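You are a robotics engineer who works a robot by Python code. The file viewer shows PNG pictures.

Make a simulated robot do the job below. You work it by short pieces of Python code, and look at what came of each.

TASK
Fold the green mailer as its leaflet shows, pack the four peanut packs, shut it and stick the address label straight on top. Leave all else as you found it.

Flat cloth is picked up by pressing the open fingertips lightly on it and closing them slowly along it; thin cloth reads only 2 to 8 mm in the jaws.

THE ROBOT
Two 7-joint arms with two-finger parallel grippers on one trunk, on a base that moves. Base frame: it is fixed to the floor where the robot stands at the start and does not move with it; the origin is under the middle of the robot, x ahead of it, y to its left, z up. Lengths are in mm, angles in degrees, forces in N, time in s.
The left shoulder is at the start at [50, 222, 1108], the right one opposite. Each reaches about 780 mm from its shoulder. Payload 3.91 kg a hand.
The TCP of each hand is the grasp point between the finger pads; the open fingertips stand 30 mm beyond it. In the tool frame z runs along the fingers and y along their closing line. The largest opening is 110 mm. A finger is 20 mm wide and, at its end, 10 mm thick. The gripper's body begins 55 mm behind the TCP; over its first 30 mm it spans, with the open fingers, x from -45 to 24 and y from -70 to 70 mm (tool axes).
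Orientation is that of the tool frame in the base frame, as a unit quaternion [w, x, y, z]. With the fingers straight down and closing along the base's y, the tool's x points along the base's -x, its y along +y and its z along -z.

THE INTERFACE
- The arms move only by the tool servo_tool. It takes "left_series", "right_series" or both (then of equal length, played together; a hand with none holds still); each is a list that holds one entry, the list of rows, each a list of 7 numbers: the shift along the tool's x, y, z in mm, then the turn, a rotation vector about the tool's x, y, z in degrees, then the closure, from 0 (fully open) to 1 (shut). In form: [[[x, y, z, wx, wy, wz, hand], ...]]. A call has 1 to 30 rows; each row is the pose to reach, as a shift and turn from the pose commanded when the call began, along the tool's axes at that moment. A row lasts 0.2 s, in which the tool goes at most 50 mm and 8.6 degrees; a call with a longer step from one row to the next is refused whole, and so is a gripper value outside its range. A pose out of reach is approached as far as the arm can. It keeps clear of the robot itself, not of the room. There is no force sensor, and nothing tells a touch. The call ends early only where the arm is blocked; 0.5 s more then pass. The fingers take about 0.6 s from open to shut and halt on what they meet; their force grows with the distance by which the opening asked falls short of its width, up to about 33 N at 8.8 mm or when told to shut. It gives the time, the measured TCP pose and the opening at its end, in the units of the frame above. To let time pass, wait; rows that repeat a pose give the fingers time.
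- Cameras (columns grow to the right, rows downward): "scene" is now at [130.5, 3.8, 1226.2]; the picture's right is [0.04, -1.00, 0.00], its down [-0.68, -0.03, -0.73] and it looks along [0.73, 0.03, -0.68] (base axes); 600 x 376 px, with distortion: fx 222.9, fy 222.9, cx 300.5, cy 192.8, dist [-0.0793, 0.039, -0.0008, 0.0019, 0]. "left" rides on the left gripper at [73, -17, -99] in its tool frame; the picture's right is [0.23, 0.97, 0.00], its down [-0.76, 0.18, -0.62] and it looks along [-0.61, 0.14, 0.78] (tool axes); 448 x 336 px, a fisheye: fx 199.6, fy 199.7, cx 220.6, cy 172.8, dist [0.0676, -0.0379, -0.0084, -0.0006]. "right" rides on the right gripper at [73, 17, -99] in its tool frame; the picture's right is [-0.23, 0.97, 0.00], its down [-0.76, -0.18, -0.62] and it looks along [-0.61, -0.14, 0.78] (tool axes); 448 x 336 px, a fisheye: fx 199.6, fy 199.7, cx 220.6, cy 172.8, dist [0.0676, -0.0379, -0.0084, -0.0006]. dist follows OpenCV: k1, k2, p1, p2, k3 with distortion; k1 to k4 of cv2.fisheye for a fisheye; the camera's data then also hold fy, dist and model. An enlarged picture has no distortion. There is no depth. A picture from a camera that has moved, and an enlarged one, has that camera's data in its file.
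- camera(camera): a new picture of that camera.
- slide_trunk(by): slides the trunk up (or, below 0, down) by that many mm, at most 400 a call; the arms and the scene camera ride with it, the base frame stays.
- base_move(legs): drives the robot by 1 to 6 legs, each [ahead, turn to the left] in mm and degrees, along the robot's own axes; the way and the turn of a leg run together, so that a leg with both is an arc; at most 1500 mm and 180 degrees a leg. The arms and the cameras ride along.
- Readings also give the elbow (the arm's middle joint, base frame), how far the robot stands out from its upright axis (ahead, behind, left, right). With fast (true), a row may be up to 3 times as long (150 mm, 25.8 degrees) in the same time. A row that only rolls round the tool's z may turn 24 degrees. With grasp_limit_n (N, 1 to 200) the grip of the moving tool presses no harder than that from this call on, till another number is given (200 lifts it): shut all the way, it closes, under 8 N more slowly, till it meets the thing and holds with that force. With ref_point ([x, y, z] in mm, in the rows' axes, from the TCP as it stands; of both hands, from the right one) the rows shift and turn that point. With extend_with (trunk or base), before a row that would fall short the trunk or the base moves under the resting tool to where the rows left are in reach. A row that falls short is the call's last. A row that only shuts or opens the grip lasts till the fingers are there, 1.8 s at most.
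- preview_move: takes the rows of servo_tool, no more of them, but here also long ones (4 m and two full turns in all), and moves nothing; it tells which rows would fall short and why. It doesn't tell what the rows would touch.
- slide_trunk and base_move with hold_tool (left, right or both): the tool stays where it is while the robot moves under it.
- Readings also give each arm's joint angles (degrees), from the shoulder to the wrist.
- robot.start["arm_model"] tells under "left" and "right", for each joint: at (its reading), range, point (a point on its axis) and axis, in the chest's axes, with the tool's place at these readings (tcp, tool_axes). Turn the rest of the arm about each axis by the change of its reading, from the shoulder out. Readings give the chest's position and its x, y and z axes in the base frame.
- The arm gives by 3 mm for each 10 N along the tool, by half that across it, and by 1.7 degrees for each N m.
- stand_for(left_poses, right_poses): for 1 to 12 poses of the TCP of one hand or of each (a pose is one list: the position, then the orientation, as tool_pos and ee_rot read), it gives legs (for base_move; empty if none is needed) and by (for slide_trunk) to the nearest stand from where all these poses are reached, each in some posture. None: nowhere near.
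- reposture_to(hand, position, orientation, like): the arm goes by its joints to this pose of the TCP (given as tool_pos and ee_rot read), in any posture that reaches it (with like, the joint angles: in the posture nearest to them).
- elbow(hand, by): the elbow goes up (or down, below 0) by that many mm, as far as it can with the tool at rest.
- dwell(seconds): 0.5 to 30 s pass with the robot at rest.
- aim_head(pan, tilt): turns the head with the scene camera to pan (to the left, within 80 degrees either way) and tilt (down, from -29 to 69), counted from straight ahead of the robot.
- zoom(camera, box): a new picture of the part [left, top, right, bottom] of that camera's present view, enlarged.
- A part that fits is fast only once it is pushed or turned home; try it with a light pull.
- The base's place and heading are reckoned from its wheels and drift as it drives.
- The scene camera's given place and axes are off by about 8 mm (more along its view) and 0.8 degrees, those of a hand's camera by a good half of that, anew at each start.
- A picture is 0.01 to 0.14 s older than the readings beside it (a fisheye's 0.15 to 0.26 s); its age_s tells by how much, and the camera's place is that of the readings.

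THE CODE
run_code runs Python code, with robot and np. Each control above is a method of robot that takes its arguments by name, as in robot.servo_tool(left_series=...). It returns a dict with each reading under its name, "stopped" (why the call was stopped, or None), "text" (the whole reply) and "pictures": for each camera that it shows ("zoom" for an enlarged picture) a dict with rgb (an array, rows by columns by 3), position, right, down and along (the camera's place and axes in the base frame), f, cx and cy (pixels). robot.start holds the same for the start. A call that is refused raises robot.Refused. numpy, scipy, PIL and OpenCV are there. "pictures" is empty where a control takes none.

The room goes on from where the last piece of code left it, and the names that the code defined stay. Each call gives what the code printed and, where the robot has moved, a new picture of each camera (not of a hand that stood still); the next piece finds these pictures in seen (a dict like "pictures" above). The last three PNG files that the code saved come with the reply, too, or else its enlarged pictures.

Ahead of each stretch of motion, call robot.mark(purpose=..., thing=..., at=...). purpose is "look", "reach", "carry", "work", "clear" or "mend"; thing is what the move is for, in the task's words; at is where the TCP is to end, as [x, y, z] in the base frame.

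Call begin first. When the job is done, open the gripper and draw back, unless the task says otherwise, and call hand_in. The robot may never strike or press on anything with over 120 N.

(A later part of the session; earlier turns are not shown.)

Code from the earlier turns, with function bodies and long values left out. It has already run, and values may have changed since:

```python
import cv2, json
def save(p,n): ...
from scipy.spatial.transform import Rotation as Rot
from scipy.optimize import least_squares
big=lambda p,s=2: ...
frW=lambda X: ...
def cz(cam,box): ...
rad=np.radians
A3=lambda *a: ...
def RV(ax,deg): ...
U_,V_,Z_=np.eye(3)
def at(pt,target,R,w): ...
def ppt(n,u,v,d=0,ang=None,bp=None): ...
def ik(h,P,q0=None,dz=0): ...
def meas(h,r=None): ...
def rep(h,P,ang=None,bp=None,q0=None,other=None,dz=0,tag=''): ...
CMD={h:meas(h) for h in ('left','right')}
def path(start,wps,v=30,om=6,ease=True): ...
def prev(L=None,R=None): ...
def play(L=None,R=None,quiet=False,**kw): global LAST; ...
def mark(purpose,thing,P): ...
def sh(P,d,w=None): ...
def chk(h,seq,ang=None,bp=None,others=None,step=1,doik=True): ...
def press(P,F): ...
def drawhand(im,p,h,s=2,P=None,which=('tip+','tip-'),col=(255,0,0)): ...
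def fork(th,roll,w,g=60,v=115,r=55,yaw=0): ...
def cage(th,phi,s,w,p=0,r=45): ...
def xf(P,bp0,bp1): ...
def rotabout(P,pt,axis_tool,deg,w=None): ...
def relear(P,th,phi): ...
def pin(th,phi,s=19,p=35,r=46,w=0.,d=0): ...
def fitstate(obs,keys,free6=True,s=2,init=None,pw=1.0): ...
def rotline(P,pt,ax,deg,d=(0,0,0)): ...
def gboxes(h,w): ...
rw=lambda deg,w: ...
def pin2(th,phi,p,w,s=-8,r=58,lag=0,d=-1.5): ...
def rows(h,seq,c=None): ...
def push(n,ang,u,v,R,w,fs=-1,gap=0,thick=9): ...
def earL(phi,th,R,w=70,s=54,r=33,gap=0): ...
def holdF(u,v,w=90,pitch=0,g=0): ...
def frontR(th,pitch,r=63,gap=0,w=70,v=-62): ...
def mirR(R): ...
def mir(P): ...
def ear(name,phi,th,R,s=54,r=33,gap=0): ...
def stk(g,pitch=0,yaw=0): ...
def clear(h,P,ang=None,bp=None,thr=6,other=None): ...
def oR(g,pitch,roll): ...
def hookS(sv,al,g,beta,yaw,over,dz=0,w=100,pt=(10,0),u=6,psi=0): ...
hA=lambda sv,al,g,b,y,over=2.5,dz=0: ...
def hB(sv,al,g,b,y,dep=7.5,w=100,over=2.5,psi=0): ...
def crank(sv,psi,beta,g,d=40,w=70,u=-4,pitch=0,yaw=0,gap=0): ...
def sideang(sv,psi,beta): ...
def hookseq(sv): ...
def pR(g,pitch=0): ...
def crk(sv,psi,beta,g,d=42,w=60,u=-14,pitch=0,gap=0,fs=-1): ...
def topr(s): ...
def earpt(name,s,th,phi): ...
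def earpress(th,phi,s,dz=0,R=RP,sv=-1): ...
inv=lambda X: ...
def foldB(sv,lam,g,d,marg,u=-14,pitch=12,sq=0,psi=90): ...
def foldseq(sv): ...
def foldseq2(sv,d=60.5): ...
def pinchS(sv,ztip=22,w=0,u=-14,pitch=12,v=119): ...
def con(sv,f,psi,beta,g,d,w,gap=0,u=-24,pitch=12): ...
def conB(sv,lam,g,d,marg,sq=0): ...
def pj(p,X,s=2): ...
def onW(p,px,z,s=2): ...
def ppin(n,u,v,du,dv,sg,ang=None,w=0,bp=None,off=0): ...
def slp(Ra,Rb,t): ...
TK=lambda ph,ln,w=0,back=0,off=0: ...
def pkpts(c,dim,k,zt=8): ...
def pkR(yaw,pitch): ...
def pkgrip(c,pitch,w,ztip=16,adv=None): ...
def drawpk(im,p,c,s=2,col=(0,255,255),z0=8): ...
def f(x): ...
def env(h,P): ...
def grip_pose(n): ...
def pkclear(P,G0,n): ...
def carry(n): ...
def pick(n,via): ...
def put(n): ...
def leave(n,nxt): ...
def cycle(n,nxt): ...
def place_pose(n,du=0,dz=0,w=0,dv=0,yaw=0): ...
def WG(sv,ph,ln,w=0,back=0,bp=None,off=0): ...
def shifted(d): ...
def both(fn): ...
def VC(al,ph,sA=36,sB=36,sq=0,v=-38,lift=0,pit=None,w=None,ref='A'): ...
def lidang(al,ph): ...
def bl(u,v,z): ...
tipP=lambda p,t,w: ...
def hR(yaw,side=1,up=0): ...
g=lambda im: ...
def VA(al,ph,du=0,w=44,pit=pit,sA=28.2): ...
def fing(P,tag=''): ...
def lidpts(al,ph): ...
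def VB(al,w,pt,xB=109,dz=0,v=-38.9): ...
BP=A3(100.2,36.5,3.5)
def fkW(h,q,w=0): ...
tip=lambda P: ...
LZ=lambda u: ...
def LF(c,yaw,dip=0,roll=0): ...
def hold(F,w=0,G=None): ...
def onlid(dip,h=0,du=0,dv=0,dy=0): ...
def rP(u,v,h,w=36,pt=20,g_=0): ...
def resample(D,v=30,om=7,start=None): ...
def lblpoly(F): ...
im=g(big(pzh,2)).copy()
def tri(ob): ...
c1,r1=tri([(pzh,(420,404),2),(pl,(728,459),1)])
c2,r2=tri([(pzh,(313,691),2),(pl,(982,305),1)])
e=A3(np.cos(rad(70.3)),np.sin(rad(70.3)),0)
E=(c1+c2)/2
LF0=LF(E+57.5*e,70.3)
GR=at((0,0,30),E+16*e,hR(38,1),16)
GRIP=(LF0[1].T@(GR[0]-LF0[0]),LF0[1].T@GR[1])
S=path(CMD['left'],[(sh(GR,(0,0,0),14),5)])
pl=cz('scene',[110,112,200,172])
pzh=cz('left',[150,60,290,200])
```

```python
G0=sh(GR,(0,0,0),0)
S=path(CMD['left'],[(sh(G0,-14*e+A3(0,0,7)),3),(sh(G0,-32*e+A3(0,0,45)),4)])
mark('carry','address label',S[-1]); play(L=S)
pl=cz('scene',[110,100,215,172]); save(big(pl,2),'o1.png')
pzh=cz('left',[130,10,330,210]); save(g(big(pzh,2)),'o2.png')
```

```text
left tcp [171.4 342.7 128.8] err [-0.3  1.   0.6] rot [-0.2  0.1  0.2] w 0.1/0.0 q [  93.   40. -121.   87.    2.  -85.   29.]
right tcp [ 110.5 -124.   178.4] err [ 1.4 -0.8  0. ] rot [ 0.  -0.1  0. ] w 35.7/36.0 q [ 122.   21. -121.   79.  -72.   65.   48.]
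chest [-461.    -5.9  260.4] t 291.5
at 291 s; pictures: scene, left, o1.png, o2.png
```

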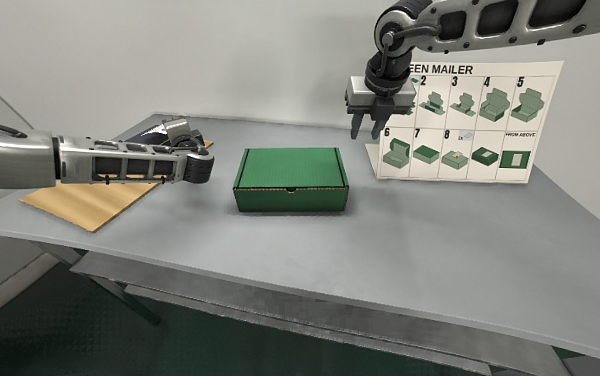

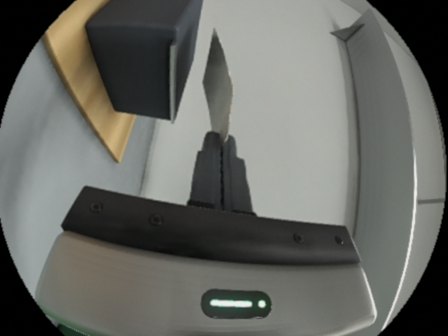

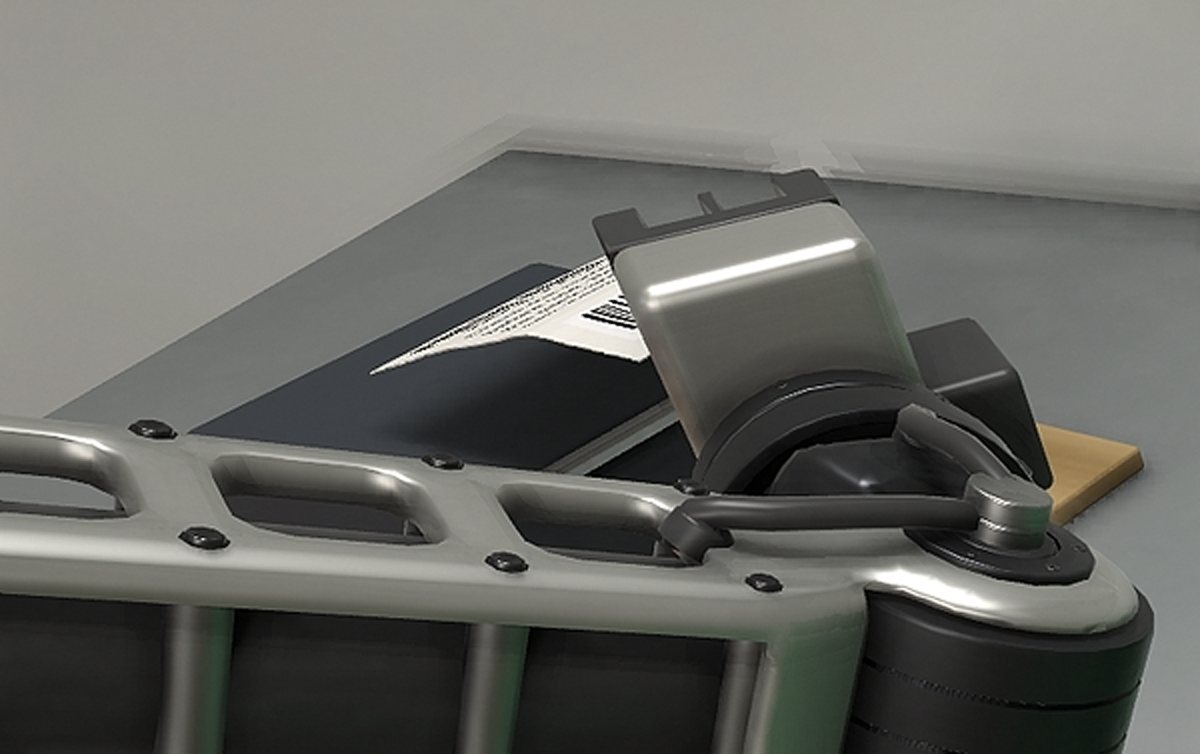

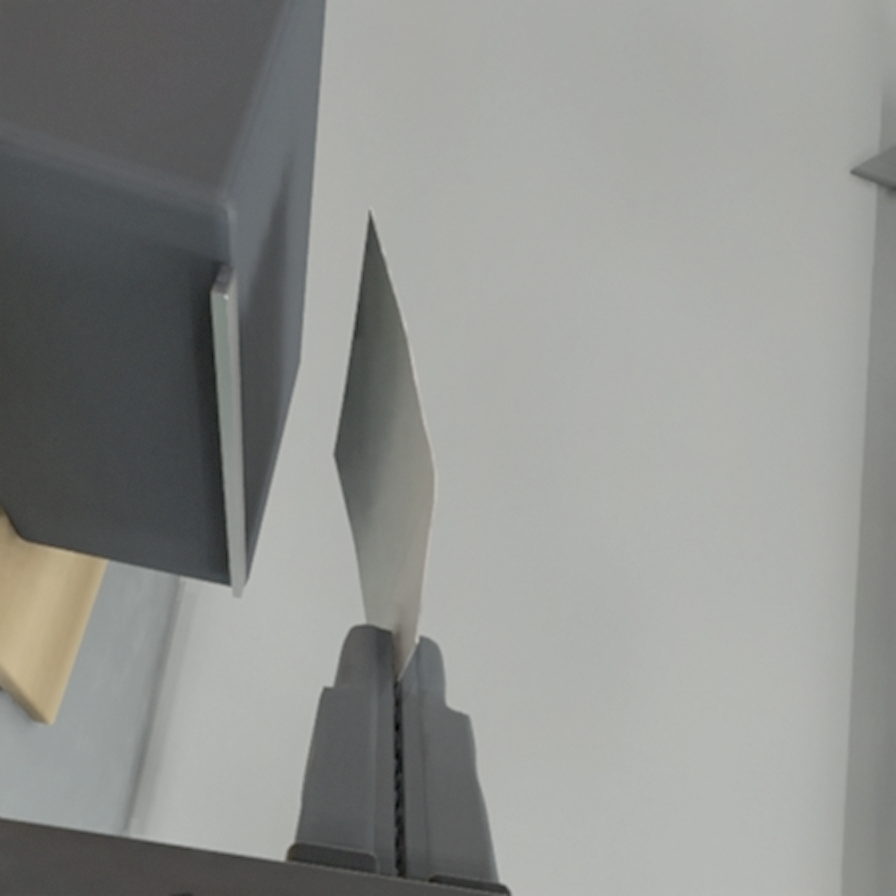

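```python
def Fnow():
    m=meas('left'); R=m[1]@GRIP[1].T; return (m[0]-R@GRIP[0],R)
Fm=Fnow(); toL=lambda X,F=None:(F or Fm)[1].T@(X-(F or Fm)[0])
X,r=tri([(pzh,(370,210),1),(pl,(369,375),1)]); print('far-left',toL(X),r)
def onplane(p,px,F,y):
    f=lambda a:pj(p,F[0]+F[1]@A3(a[0],y,a[1]))[0]-px
    return np.round(least_squares(f,[0,0]).x,1)
print('hand cam left edge');
for px in ((370,210),(388,275),(402,320),(415,380),(425,430),(436,475),(433,520),(424,570),(420,615)): print(px,onplane(pzh,px,Fm,37.8))
print('right edge')
for px in ((335,456),(345,500),(355,545),(362,590)): print(px,onplane(pzh,px,Fm,-37.8))
print('scene left edge')
for px in ((369,375),(420,358),(465,347),(525,335),(580,347),(638,362)): print(px,onplane(pl,px,Fm,37.8))
pzh2=cz('left',[190,20,260,150]); save(g(big(pzh2,2)),'o1.png')
```

```text
far-left [ 36.1  44.5 -20.1] [ 0.3 -0.7  0.8 -0.4]
hand cam left edge
(370, 210) [ 46.6 -20.6]
(388, 275) [ 28.5 -14.4]
(402, 320) [ 16.9 -10.2]
(415, 380) [ 1.8 -5.9]
(425, 430) [-10.1  -2.7]
(436, 475) [-20.1   0.4]
(433, 520) [-30.4   0.8]
(424, 570) [-41.5   0.2]
(420, 615) [-50.6   0.4]
right edge
(335, 456) [ 50.3 -20.3]
(345, 500) [ 33.8 -14.7]
(355, 545) [17.6 -9.3]
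(362, 590) [ 1.9 -5. ]
scene left edge
(369, 375) [ 49.5 -26.3]
(420, 358) [ 24.4 -16.6]
(465, 347) [ 4.  -9.6]
(525, 335) [-21.7  -1.5]
(580, 347) [-40.2  -1.2]
(638, 362) [-58.9  -1.7]
at 291 s; pictures: o1.png
```

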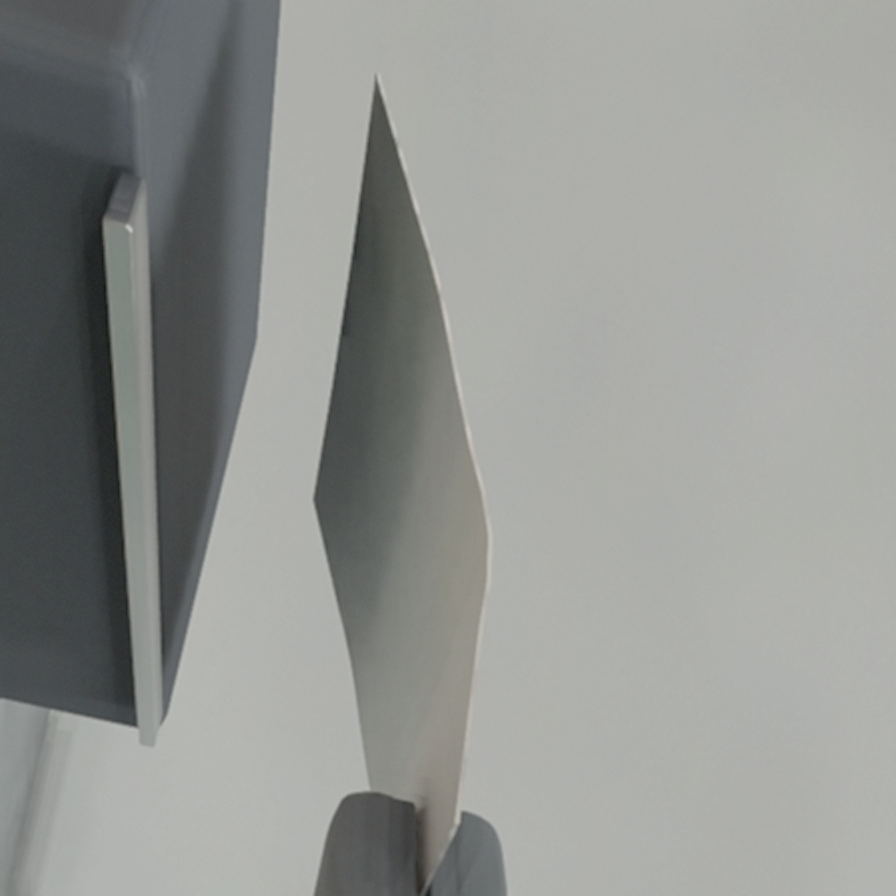

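```python
FAR=A3(52.5,0,-22)
def onlid(dip,h=0,du=0,dv=0,dy=0,far=None):
    R=RV(Z_,BP[2]+dy)@RV(V_,dip); f=bl(57.5+du,-20+dv,LZ(57.5)+h); return (f-R@(FAR if far is None else far),R)
HOV=hold(onlid(4,10))
S=path(CMD['left'],[hold(LF((178,265,150),48,1)),hold(LF((125,85,145),13,3)),(HOV,5)],v=32)
q=None
for i,P in enumerate(S):
    q,er=ik('left',P,q); R=P[1]@GRIP[1].T; F=(P[0]-R@GRIP[0],R)
    print(i,np.round(P[0]),np.round(q),round(er,1),'far',np.round(inv(F[0]+F[1]@FAR)),'wr',np.round(inv(P[0]-190*P[1][:,2])),clear('left',P,thr=15,other=meas('right')))
prev(L=S)
```

```text
0 [163. 322. 134.] [  95.   41. -121.   92.    0.  -85.   28.] 0.0 far [148. 380. 111.] wr [-83. 183. 134.] {'wrist/front': 14.8, 'wrist/oL': 13.5, 'wrist/sL': 14.8}
1 [150. 292. 141.] [  96.   42. -121.   99.   -2.  -85.   28.] 0.0 far [143. 344. 118.] wr [-106.  170.  142.] {}
2 [135. 258. 148.] [  98.   42. -122.  105.   -4.  -85.   27.] 0.0 far [136. 301. 125.] wr [-131.  158.  150.] {}
3 [122. 227. 151.] [  99.   43. -122.  110.   -6.  -83.   27.] 0.0 far [129. 262. 127.] wr [-152.  148.  154.] {}
4 [110. 201. 151.] [  99.   43. -123.  114.   -8.  -81.   28.] 0.0 far [122. 225. 126.] wr [-169.  142.  155.] {}
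5 [ 97. 174. 151.] [  99.   43. -123.  118.  -11.  -78.   28.] 0.0 far [114. 186. 125.] wr [-185.  139.  155.] {}
6 [ 84. 148. 150.] [ 100.   43. -124.  120.  -14.  -74.   28.] 0.0 far [105. 147. 124.] wr [-198.  137.  156.] {}
7 [ 72. 123. 150.] [ 100.   43. -124.  122.  -16.  -70.   29.] 0.0 far [ 95. 111. 123.] wr [-207.  134.  157.] {}
8 [ 63. 102. 149.] [ 100.   42. -124.  123.  -19.  -67.   30.] 0.0 far [ 85.  79. 122.] wr [-213.  130.  157.] {}
9 [ 56.  85. 148.] [ 100.   41. -124.  124.  -20.  -65.   30.] 0.0 far [ 78.  54. 120.] wr [-216.  125.  157.] {'body/front': 14.7}
10 [ 51.  69. 145.] [  99.   40. -124.  123.  -21.  -64.   31.] 0.0 far [ 72.  33. 116.] wr [-218.  118.  154.] {'body/front': 12.8}
11 [ 47.  55. 138.] [  98.   38. -124.  122.  -22.  -63.   32.] 0.0 far [ 67.  14. 109.] wr [-219.  111.  148.] {'body/front': 10.2}
12 [ 44.  42. 130.] [  97.   37. -124.  122.  -24.  -62.   32.] 0.0 far [ 62.  -3. 100.] wr [-220.  105.  140.] {'body/front': 11.4}
13 [ 41.  33. 122.] [  96.   35. -124.  121.  -25.  -61.   33.] 0.0 far [ 59. -15.  92.] wr [-220.  100.  133.] {'body/front': 12.6}
14 [ 41.  29. 118.] [  95.   35. -124.  120.  -26.  -61.   33.] 0.0 far [ 57. -20.  88.] wr [-220.   98.  129.] {'body/front': 13.1, 'cam/front': 11.7, 'cam/efL': 13.6, 'cam/oL': 11.3, 'cam/sL': 14.3}
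PREVIEW every row is in reach
at 291 s; pictures: scene
```

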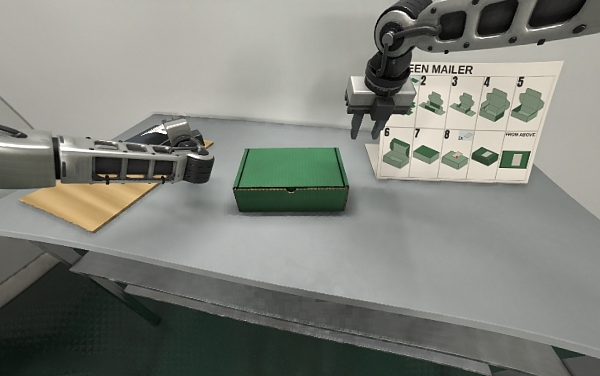

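```python
def lay(dip,a2,a3,h=0.0,du=0,dv=0,dy=0,L3=38.3):
    "held segment dips by dip; the middle and far ones by a2, a3 (all from level)"
    R=RV(Z_,BP[2]+dy); d=lambda a:R@A3(np.cos(rad(a)),0,-np.sin(rad(a)))
    f=bl(57.5+du,-20+dv,LZ(57.5)+h); near=f-L3*(d(a3)+d(a2)+d(dip)); Rf=R@RV(V_,dip)
    return (near+Rf@A3(57.5,0,0),Rf)
for a in ((4,19,24),(8,18,14),(12,14,0),(14,14,-1),(16,12,-1)):
    P=hold(lay(*a)); print(a,np.round(inv(tip(P)),1),clear('left',P,thr=14))
S=path(CMD['left'],[hold(LF((180,275,168),50,1)),hold(LF((122,90,158),14,3)),(HOV,5)],v=32)
for i,P in enumerate(S): print(i,np.round(P[0]),clear('left',P,thr=20,other=meas('right')))
```

```text
(4, 19, 24) [-35.9 -20.  107.6] {'body/front': 13.6, 'cam/front': 9.3, 'cam/efL': 9.7, 'cam/oL': 9.3, 'cam/sL': 13.1}
(8, 18, 14) [-38.2 -20.  102.2] {'cam/front': 12.6, 'cam/efL': 13.1, 'cam/oL': 13.0}
(12, 14, 0) [-39.8 -20.   91.9] {'fin-/front': 7.3, 'tip-/lid': 5.0, 'fin-/lid': 5.4, 'tip-/tuck': 13.6, 'fin-/tuck': 8.4}
(14, 14, -1) [-39.6 -20.   91.9] {'fin-/front': 8.7, 'tip-/lid': 5.0, 'fin-/lid': 6.2, 'fin-/tuck': 9.6}
(16, 12, -1) [-39.7 -20.   91.4] {'fin-/front': 9.4, 'tip-/lid': 4.5, 'fin-/lid': 6.3, 'fin-/tuck': 10.1}
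0 [164. 323. 138.] {'wrist/front': 18.4, 'wrist/oL': 17.3, 'wrist/sL': 18.3}
1 [151. 293. 152.] {}
2 [137. 261. 165.] {}
3 [124. 232. 169.] {}
4 [111. 205. 169.] {}
5 [ 96. 179. 168.] {}
6 [ 82. 153. 167.] {}
7 [ 70. 128. 165.] {}
8 [ 59. 107. 164.] {}
9 [ 53.  89. 161.] {}
10 [ 49.  73. 156.] {}
11 [ 46.  57. 146.] {'body/front': 16.4}
12 [ 43.  43. 134.] {'body/front': 12.5}
13 [ 41.  33. 124.] {'body/front': 13.0, 'cam/front': 17.5, 'cam/efL': 19.6, 'cam/oL': 17.0, 'cam/sL': 19.4}
14 [ 41.  29. 118.] {'body/front': 13.1, 'cam/front': 11.7, 'cam/efL': 13.6, 'cam/oL': 11.3, 'cam/sL': 14.3, 'cam/iL': 17.1}
at 291 s; pictures: none, as the robot has not moved
```

```python
HOV=hold(onlid(6,10))
S=path(CMD['left'],[hold(LF((180,275,168),50,1)),hold(LF((122,90,160),14,4)),(HOV,5)],v=32)
mark('carry','address label',HOV); play(L=S)
pz=cz('scene',[225,125,360,210]); save(g(big(pz,2)),'o1.png')
pr=cz('right',[20,50,240,240]); save(g(big(pr,2)),'o2.png')
pzh=cz('left',[130,10,330,210]); save(g(big(pzh,2)),'o3.png')
```

```text
left tcp [ 42.2  29.3 123.1] err [0.5 0.4 0.8] rot [ 0.1 -0.1  0.1] w 0.1/0.0 q [  96.   36. -122.  121.  -22.  -60.   32.]
right tcp [ 110.5 -124.   178.3] err [ 1.4 -0.8 -0.1] rot [ 0.  -0.1  0. ] w 35.7/36.0 q [ 122.   21. -121.   79.  -72.   65.   47.]
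chest [-461.    -5.9  260.1] t 294.9
at 295 s; pictures: scene, left, o1.png, o2.png, o3.png
```

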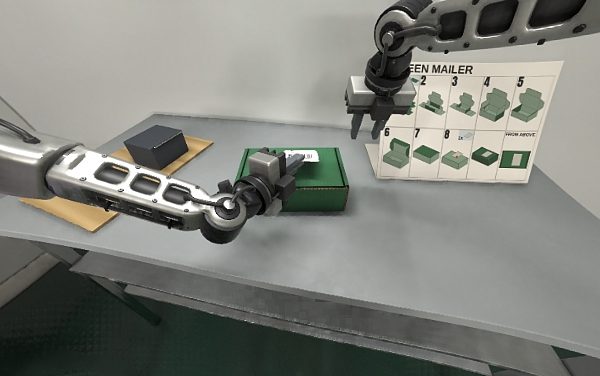

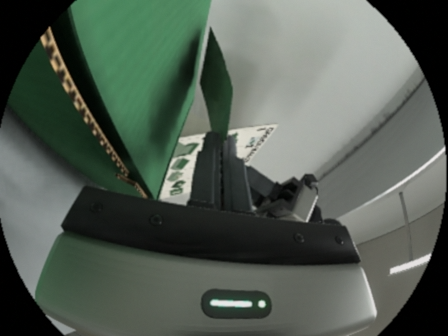

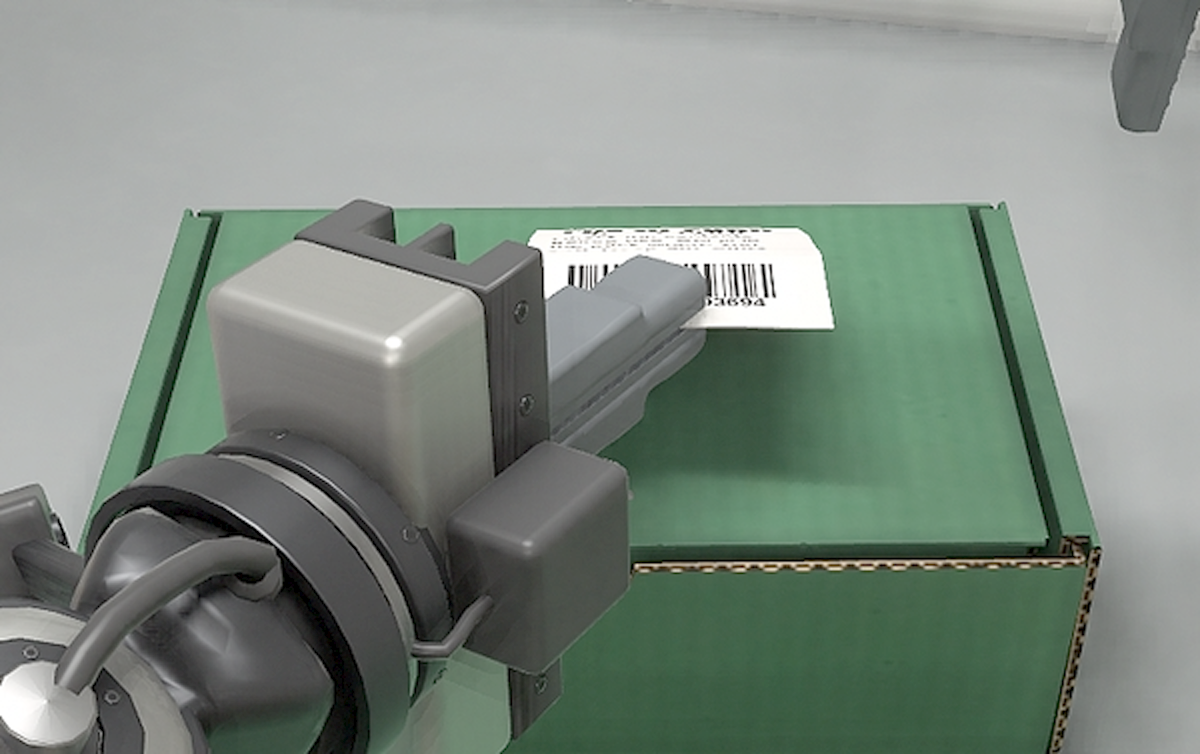

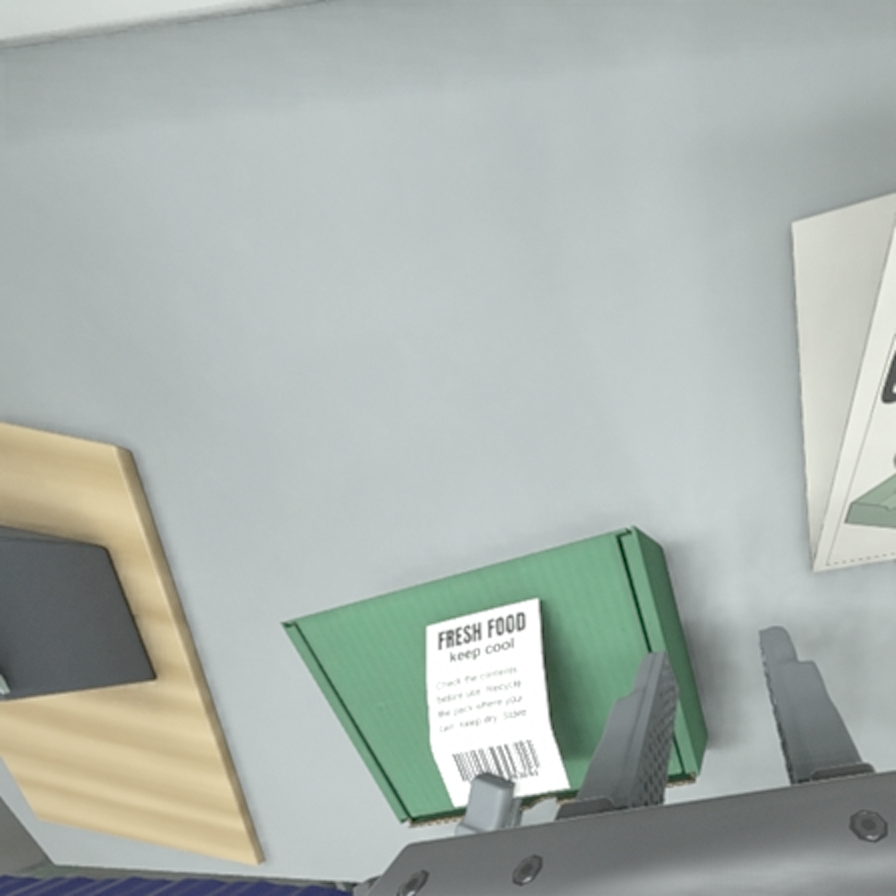

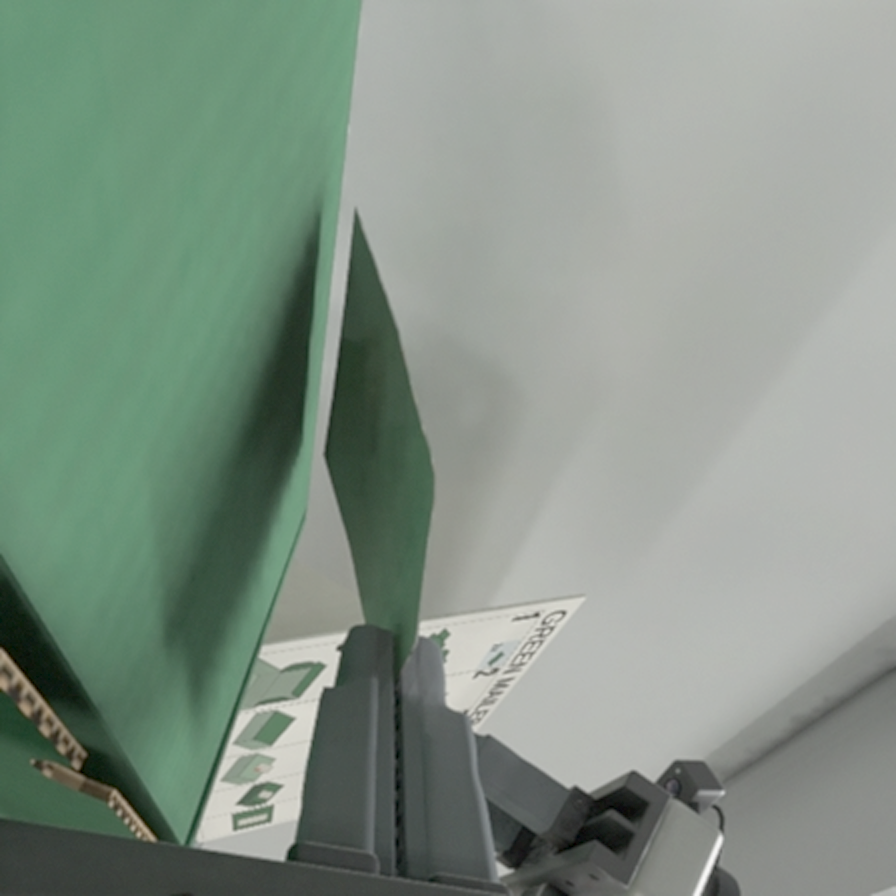

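```python
pr=cz('right',[35,140,205,240]); save(g(big(pr,2)),'o1.png'); print(pr['rgb'].shape)
ps=cz('scene',[275,140,345,184]); save(big(ps,2),'o2.png')
```

```text
(448, 448, 3)
at 295 s; pictures: o1.png, o2.png
```

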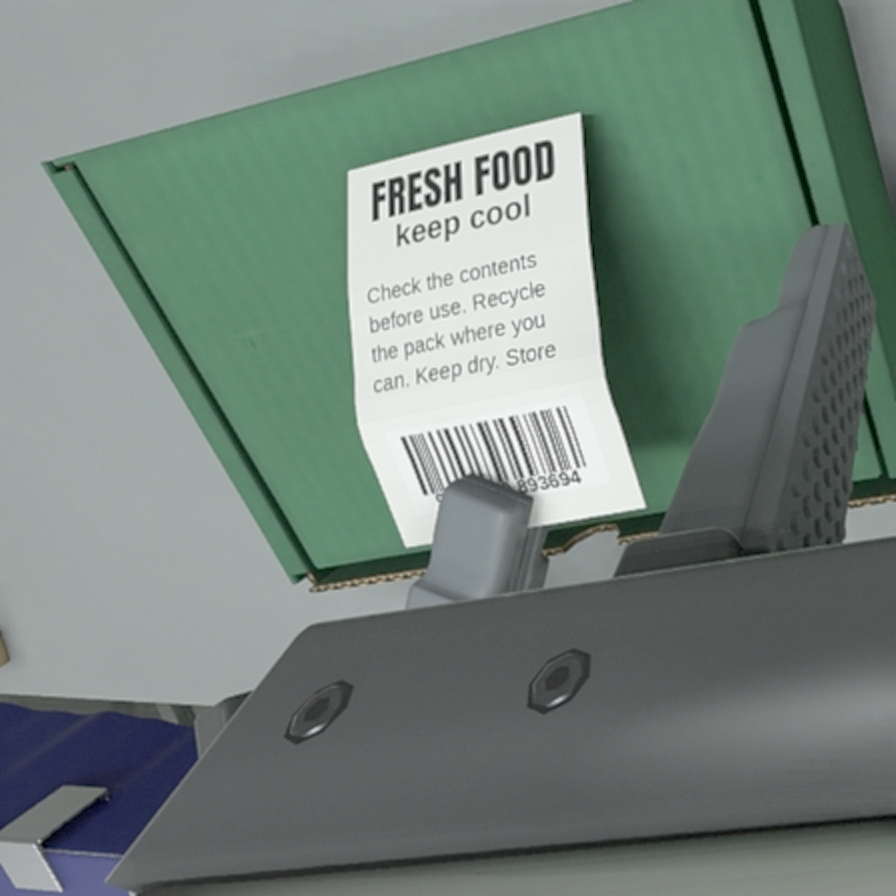

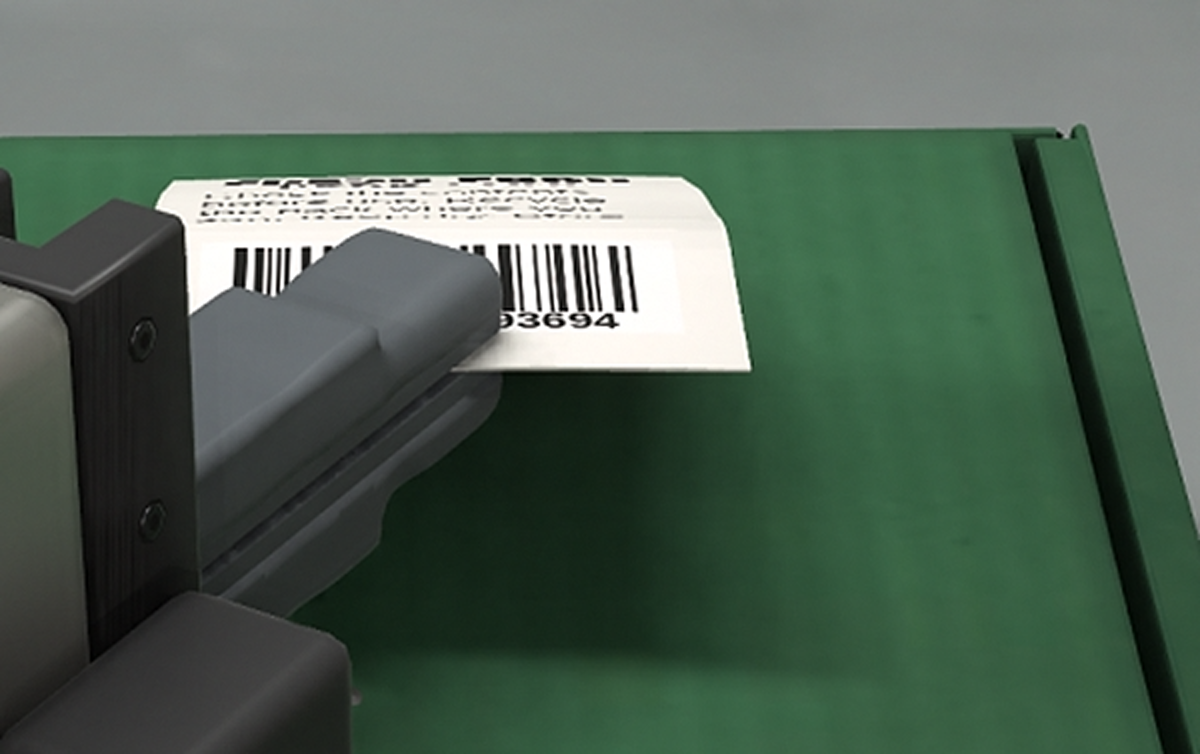

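```python
def lab3(x):
    c=bl(*x[:3]); R=RV(Z_,BP[2]+x[3])@RV(V_,x[4])@RV(U_,x[5]); pts={}; p=c.copy()
    for i,a in enumerate((0,x[6],x[6]+x[7],None)):
        for s,n in ((1,'L'),(-1,'R')): pts[n+str(i)]=p+R@A3(0,s*x[9]/2,0)
        if a is not None: p=p+R@RV(V_,a)@A3(x[8]/3,0,0)
    return pts
lidc=lambda u,v:ppt('lid',u,v,-1.5)
OB=[(pr,(348,170),'L3'),(pr,(581,113),'R3'),(pr,(604,378),'R1'),(pr,(646,508),'R0'),(pr,(404,547),'L0'),(pr,(357,420),'L1'),
    (ps,(173,180),'L3'),(ps,(682,177),'R3'),(ps,(751,372),'R0'),(ps,(724,222),'R1'),(pzh,(356,208),'L3'),(pzh,(325,454),'R3')]
BO=[(pr,(73,164),lidc(154,112.3)),(pr,(315,569),lidc(307.3,112.3)),(pr,(880,477),lidc(307.3,-112.3)),(ps,(1012,133),lidc(154,-112.3)),
    (pz,(222,210),lidc(154,112.3)),(pz,(968,206),lidc(154,-112.3)),(pz,(1046,541),lidc(307.3,-112.3))]
def res(p,px,X): return (pj(p,X)[0]-px)/p['f']*np.linalg.norm(frW(X)-p['position'])/2
for p,px,X in BO: print(px,np.round(res(p,px,X),1))
def f(x):
    P=lab3(x); dR=lambda X:Rot.from_rotvec(x[13:16]/200).apply(X-bl(0,0,78))+bl(0,0,78)+x[10:13]; dS=lambda X:X+x[16:19]
    T=lambda p,X:dR(X) if p is pr else (X+x[19:22] if p is pzh else dS(X))
    o=[res(p,px,T(p,P[n]))*(0.5 if n[1]=='1' else 1) for p,px,n in OB]+[res(p,px,T(p,X)) for p,px,X in BO]
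    return np.r_[np.concatenate(o),x[10:22]*0.25,(x[8]-115)*0.3,(x[9]-75.6)*0.3]
r=least_squares(f,np.r_[-52,-20,118,0,6,0,15,5,115,75.6,np.zeros(12)]); x=r.x
print(np.round(x,1)); print(np.round(r.fun[:38],1)); print({k:np.round(inv(v),1).tolist() for k,v in lab3(x).items()})
F=Fnow(); print('expected near',inv(F[0]+F[1]@A3(-57.5,0,0)),'far',inv(F[0]+F[1]@FAR))
```

```text
(73, 164) [0.5 1.6]
(315, 569) [3.  1.2]
(880, 477) [1.4 1.1]
(1012, 133) [-0.  -0.8]
(222, 210) [ 0.  -0.3]
(968, 206) [-0.1 -0.8]
(1046, 541) [0.6 0.2]
[-49.1 -21.3 122.   -0.    5.8   0.2   9.4  21.9 115.2  75.8   0.8   1.3  -1.1   1.1   1.3  -0.6   0.4   0.1  -0.9   1.9  -2.5   2.5]
[ 0.4  0.1  0.  -0.1 -0.2 -0.5 -0.4 -0.1  0.2  0.1 -0.3  0.5  0.2 -0.5 -0.3 -0.3  0.2  0.   0.2  0.5  0.1 -0.4 -0.3  0.4 -0.2 -0.2  0.3  0.1  0.
  0.2 -0.3 -0.3  0.1  0.3 -0.3 -0.2  0.4  0.7]
{'L0': [-49.1, 16.6, 122.1], 'R0': [-49.2, -59.2, 121.8], 'L1': [-10.9, 16.5, 118.2], 'R1': [-10.9, -59.2, 117.9], 'L2': [26.2, 16.5, 108.1], 'R2': [26.1, -59.2, 107.8], 'L3': [56.8, 16.6, 84.9], 'R3': [56.7, -59.2, 84.6]}
expected near [-49.  -19.6 122.1] far [ 58.2 -19.4  89. ]
at 295 s; pictures: none, as the robot has not moved
```

```python
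def nearF(u,z,dip,v=-19.0):
    Rf=RV(Z_,BP[2])@RV(V_,dip); return (bl(u,v,z)+Rf@A3(57.5,0,0),Rf)
F=(CMD['left'][0]-CMD['left'][1]@GRIP[1].T@GRIP[0],CMD['left'][1]@GRIP[1].T); print('cmd near',inv(F[0]+F[1]@A3(-57.5,0,0)))
L1=hold(nearF(-48.2,114.5,6.5)); L2=hold(nearF(-52.6,104,10)); L3=hold(nearF(-54.8,95.2,13))
SL=path(CMD['left'],[(L1,3),(L2,4),(L3,4)])
RH=rP(42,-20,24)
SR=path(CMD['right'],[rP(25,-75,62),(RH,5)],v=20)
for i,P in enumerate(SL): print(i,clear('left',P,thr=8,other=SR[min(i,len(SR)-1)]))
print(len(SR)); rep('right',rP(42,-20,0),other=L3); prev(L=SL,R=SR+[rP(42,-20,0)])
```

```text
cmd near [-49.6 -20.  121.3]
0 {}
1 {}
2 {}
3 {}
4 {}
5 {}
6 {}
7 {}
8 {}
9 {'tip-/lid': 6.1, 'fin-/lid': 6.8}
10 {'fin-/front': 7.8, 'tip-/lid': 4.8, 'fin-/lid': 5.6}
10
 tcp [142.5  19.  109.2] q [ 107.   -6. -120.   50.  -71.   64.   49.] err 0.0 {'tip+/lid': 0.5, 'tip-/lid': 0.5}
PREVIEW every row is in reach
at 295 s; pictures: scene
```

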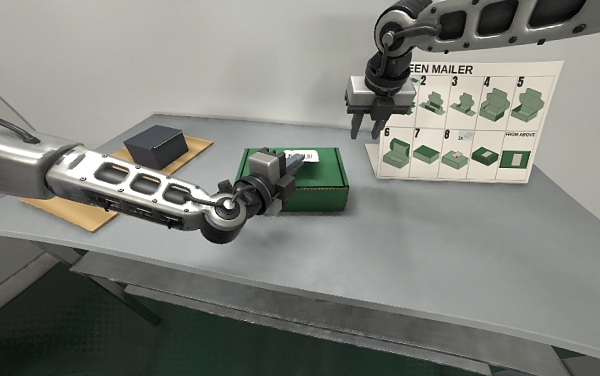

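```python
mark('carry','address label',L3); play(L=SL,R=SR)
pz=cz('scene',[225,125,360,210]); save(g(big(pz,2)),'o1.png')
pr=cz('right',[110,30,330,250]); save(g(big(pr,2)),'o2.png')
pzh=cz('left',[130,10,330,210]); save(g(big(pzh,2)),'o3.png')
```

```text
left tcp [36.4 30.3 97.9] err [-0.2  0.7  0.6] rot [-0.3 -0.2  0. ] w 0.1/0.0 q [  95.   35. -123.  121.  -18.  -57.   33.]
right tcp [143.5  19.3 133.2] err [ 1.   0.3 -0. ] rot [-0.1 -0.1  0. ] w 35.7/36.0 q [ 109.   -6. -119.   50.  -70.   67.   48.]
chest [-461.    -5.8  260.9] t 297.5
at 297 s; pictures: scene, right, left, o1.png, o2.png, o3.png
```

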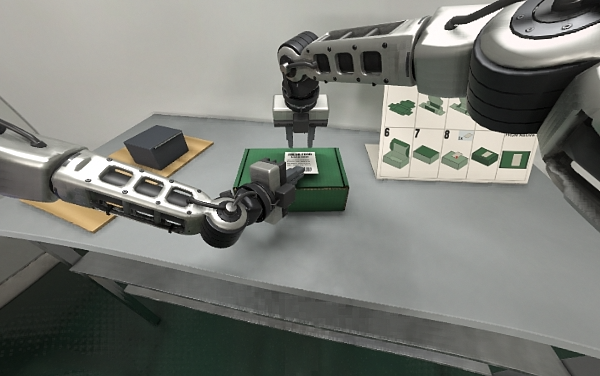

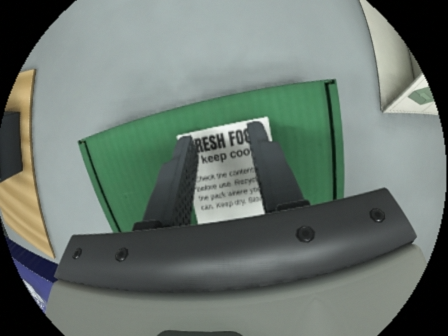

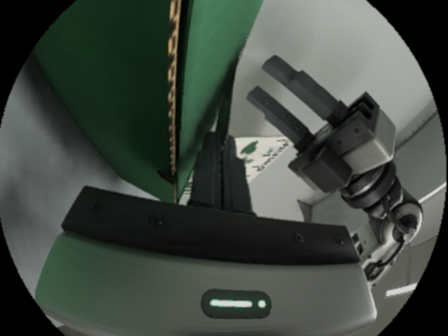

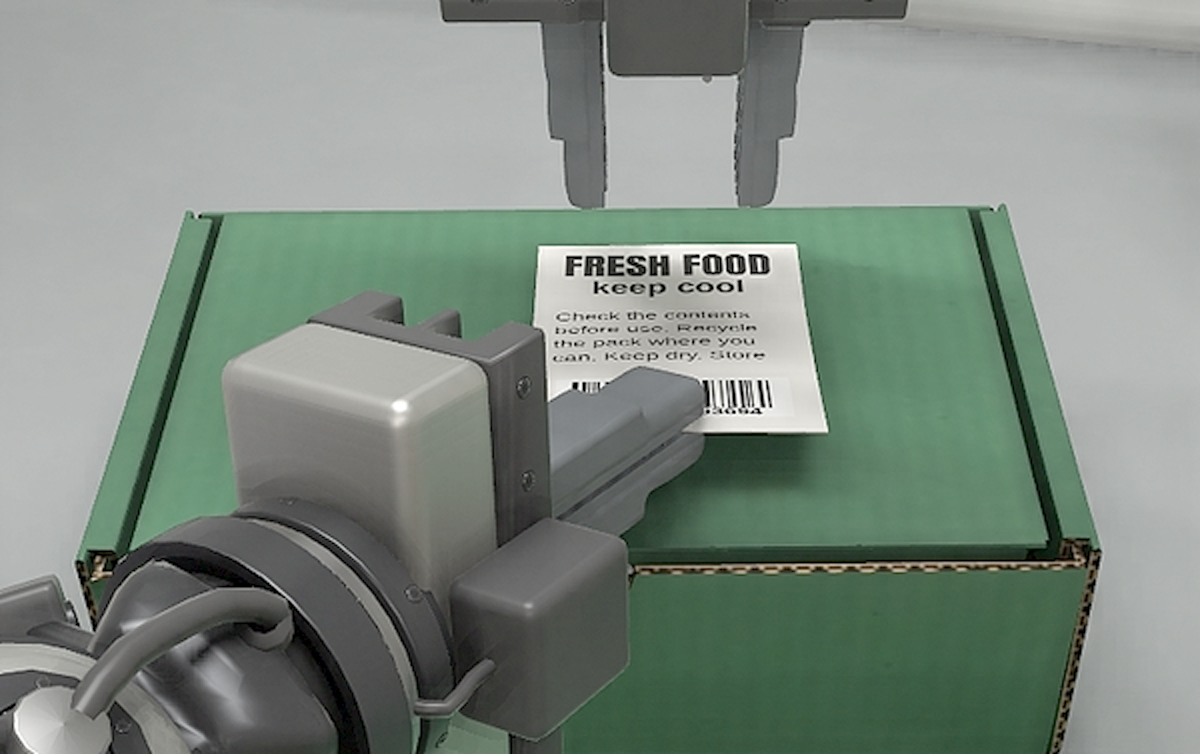

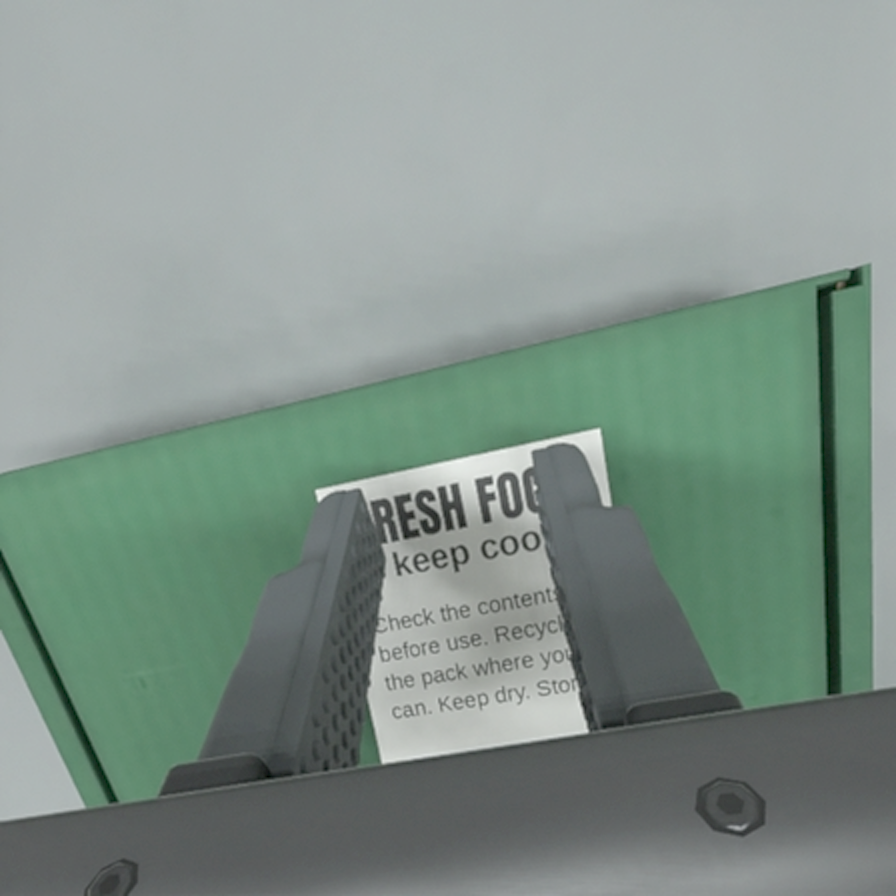

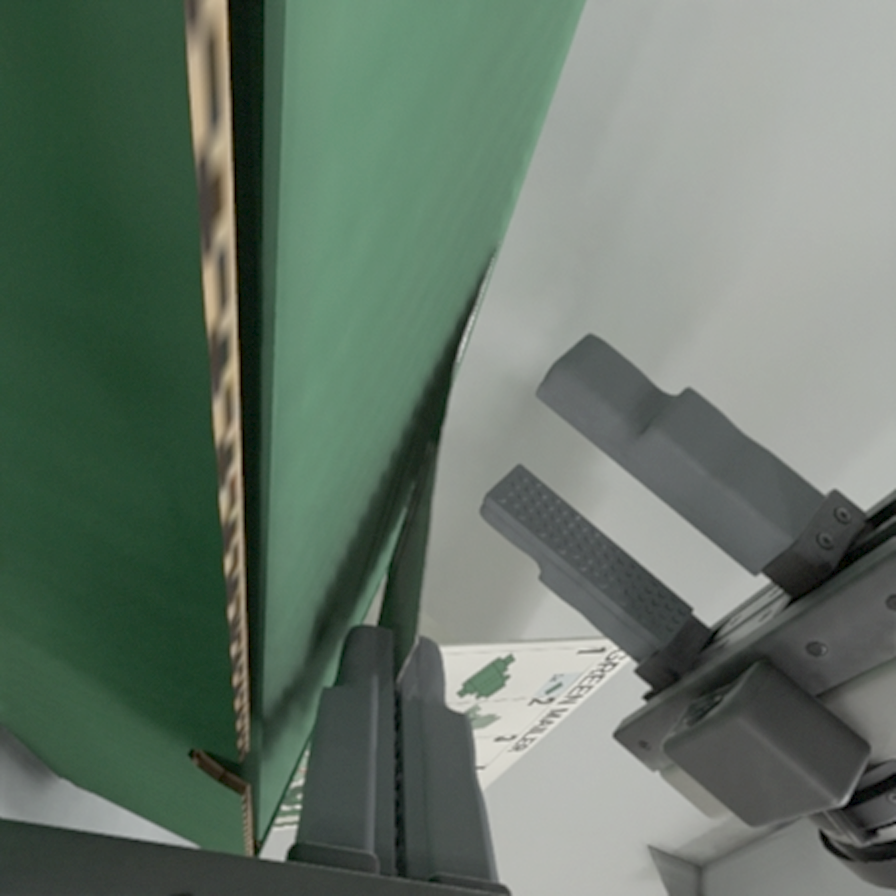

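```python
a,b=[inv(onW(pz,px,78.2)) for px in ((538,246),(796,243))]; c,d=[inv(onW(pz,px,78.4)) for px in ((222,212),(968,208))]
print(a,b,c,d,'angle',np.degrees(np.arctan2(*(a-b)[[1,0]]))-np.degrees(np.arctan2(*(c-d)[[1,0]])))
ok=abs(np.degrees(np.arctan2(*(a-b)[[1,0]]))-np.degrees(np.arctan2(*(c-d)[[1,0]])))<1.5 and abs((a+b)[1]/2+20)<4
if ok:
    P=press(rP(42,-20.5,-1),10)
    S=path(CMD['right'],[(rP(42,-20.5,4),3),(P,3)])
    mark('work','address label',P); play(R=S+[P])
    pz=cz('scene',[225,125,360,210]); save(g(big(pz,2)),'o1.png')
    pzh=cz('left',[130,10,330,210]); save(g(big(pzh,2)),'o3.png')
```

```text
[58.3 17.1 78.2] [ 58.9 -58.8  78.2] [ 78.3 112.6  78.4] [  77.4 -112.1   78.4] angle 0.6383243397426241
left tcp [36.6 30.3 98. ] err [0.  0.7 0.7] rot [-0.3 -0.2  0.1] w 0.1/0.0 q [  95.   35. -123.  120.  -18.  -57.   33.]
right tcp [142.1  18.1 110.1] err [-0.9 -0.5  4.7] rot [ 0.  -0.1  0. ] w 35.7/36.0 q [ 107.   -6. -120.   50.  -72.   64.   49.]
chest [-461.2   -5.3  261. ] t 298.9
at 299 s; pictures: scene, right, o1.png, o3.png
```

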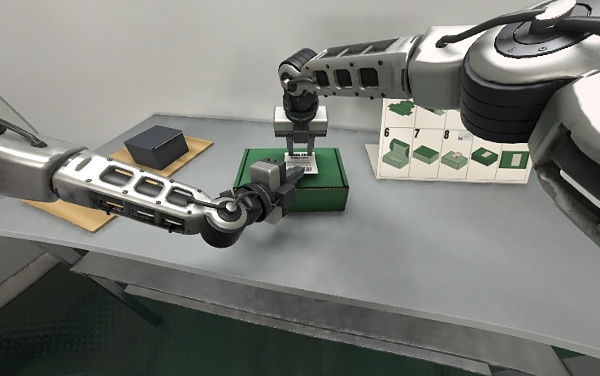

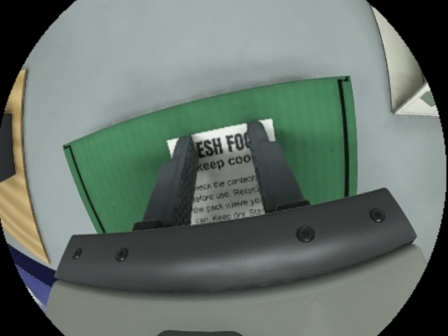

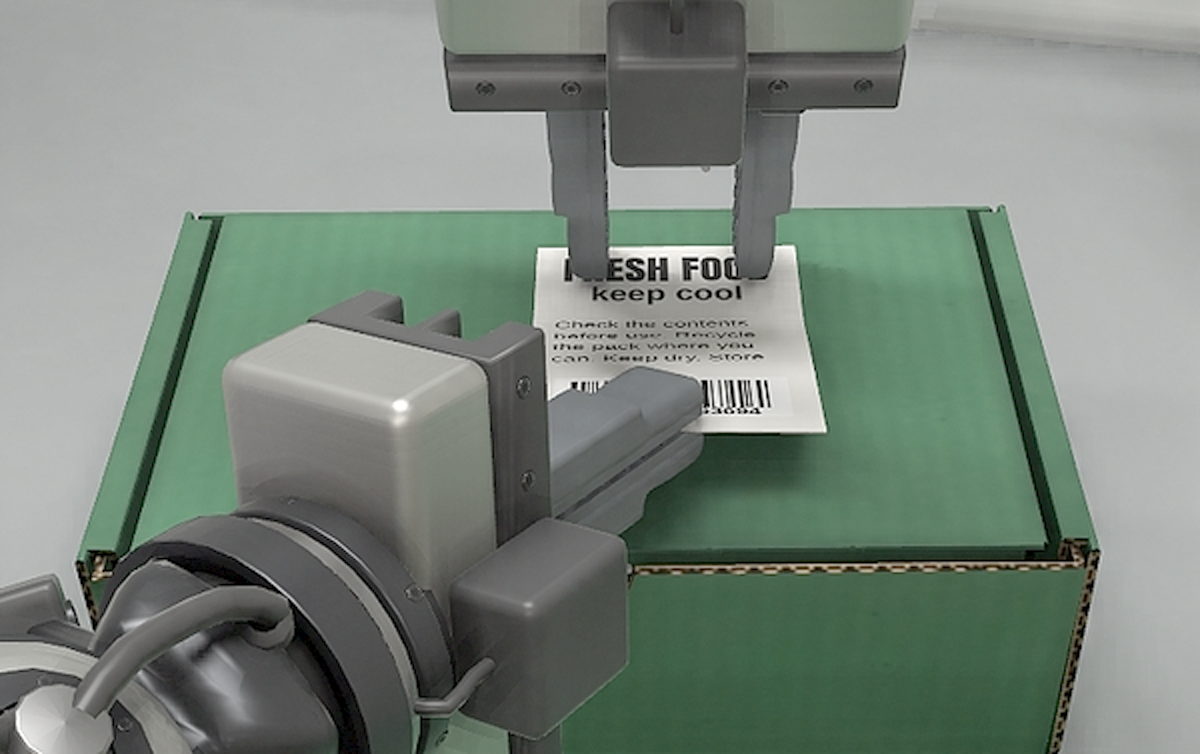

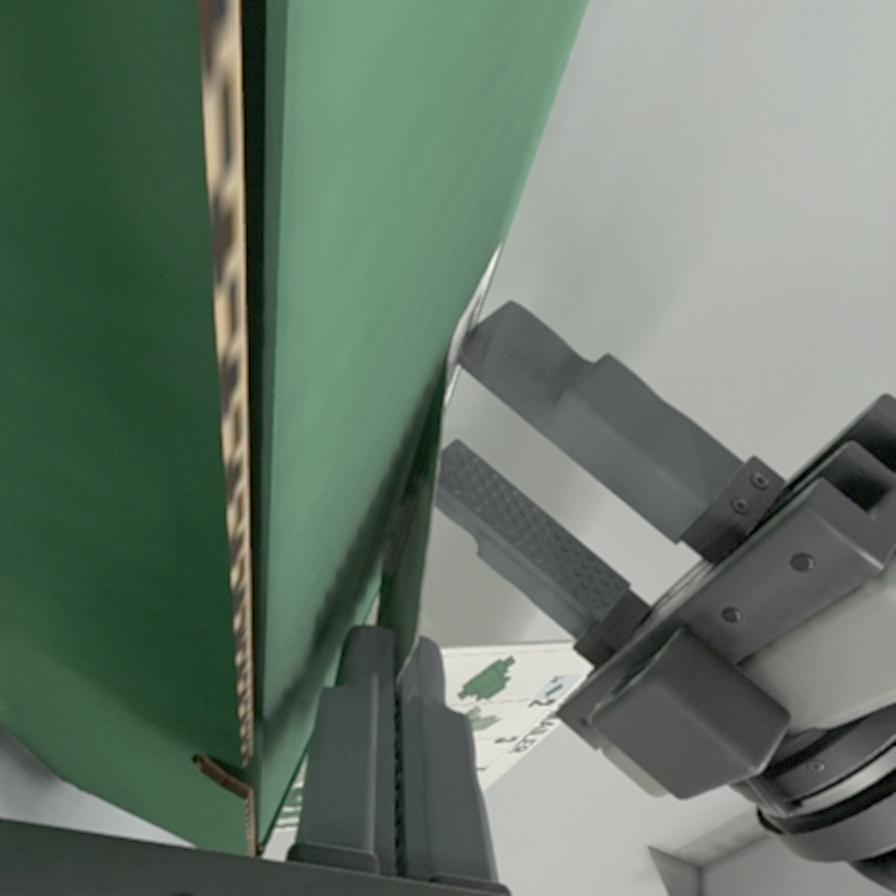

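```python
C=CMD['left']; zt=C[1][:,2]
O1=sh(C,(0,0,4),12); O2=sh(C,-42*zt+A3(0,0,5),12)
O3=(C[0]+A3(-55,175,75),RV(Z_,22)@C[1],70.)
S=[sh(C,(0,0,2),6),O1,O1]+path(O1,[(O2,4),(O3,8)])
chk('left',S,step=2); prev(L=S)
```

```text
0 tcp [36.6 29.6 99.3] q [  95.   35. -123.  121.  -17.  -57.   33.] err 0.0 {'tip-/lid': 4.0, 'fin-/lid': 4.6}
2 tcp [ 36.6  29.6 101.3] q [  95.   35. -123.  121.  -17.  -57.   33.] err 0.0 {'fin-/front': 5.7, 'tip-/lid': 3.4, 'fin-/lid': 3.7}
4 tcp [ 18.4  36.1 104.2] q [  96.   37. -124.  125.  -18.  -59.   32.] err 0.0 {'fin-/front': 4.6}
6 tcp [  0.7  49.9 110.3] q [  97.   41. -125.  130.  -18.  -60.   31.] err 0.0 {}
8 tcp [ -6.8  80.4 122.8] q [ 100.   47. -126.  135.  -17.  -61.   30.] err 0.0 {}
10 tcp [-12.9 129.1 142.3] q [ 104.   56. -128.  140.  -14.  -64.   27.] err 0.0 {}
12 tcp [-16.9 176.8 161.3] q [ 119.   59. -141.  143.  -11.  -66.   31.] err 3.9 {}
14 tcp [-18.4 204.6 172.3] q [ 126.   62. -146.  143.   -9.  -65.   31.] err 10.2 {}
PREVIEW left hand would fall short: row 14, 15 (row 14: joint 4 at its end (1 is at the shoulder); short by 16.0 mm and 2.0 degrees; the last pose is in reach with the trunk moved by 50.0 mm; with extend_with the robot looks for a place from which the rows are in reach)
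at 299 s; pictures: scene
```

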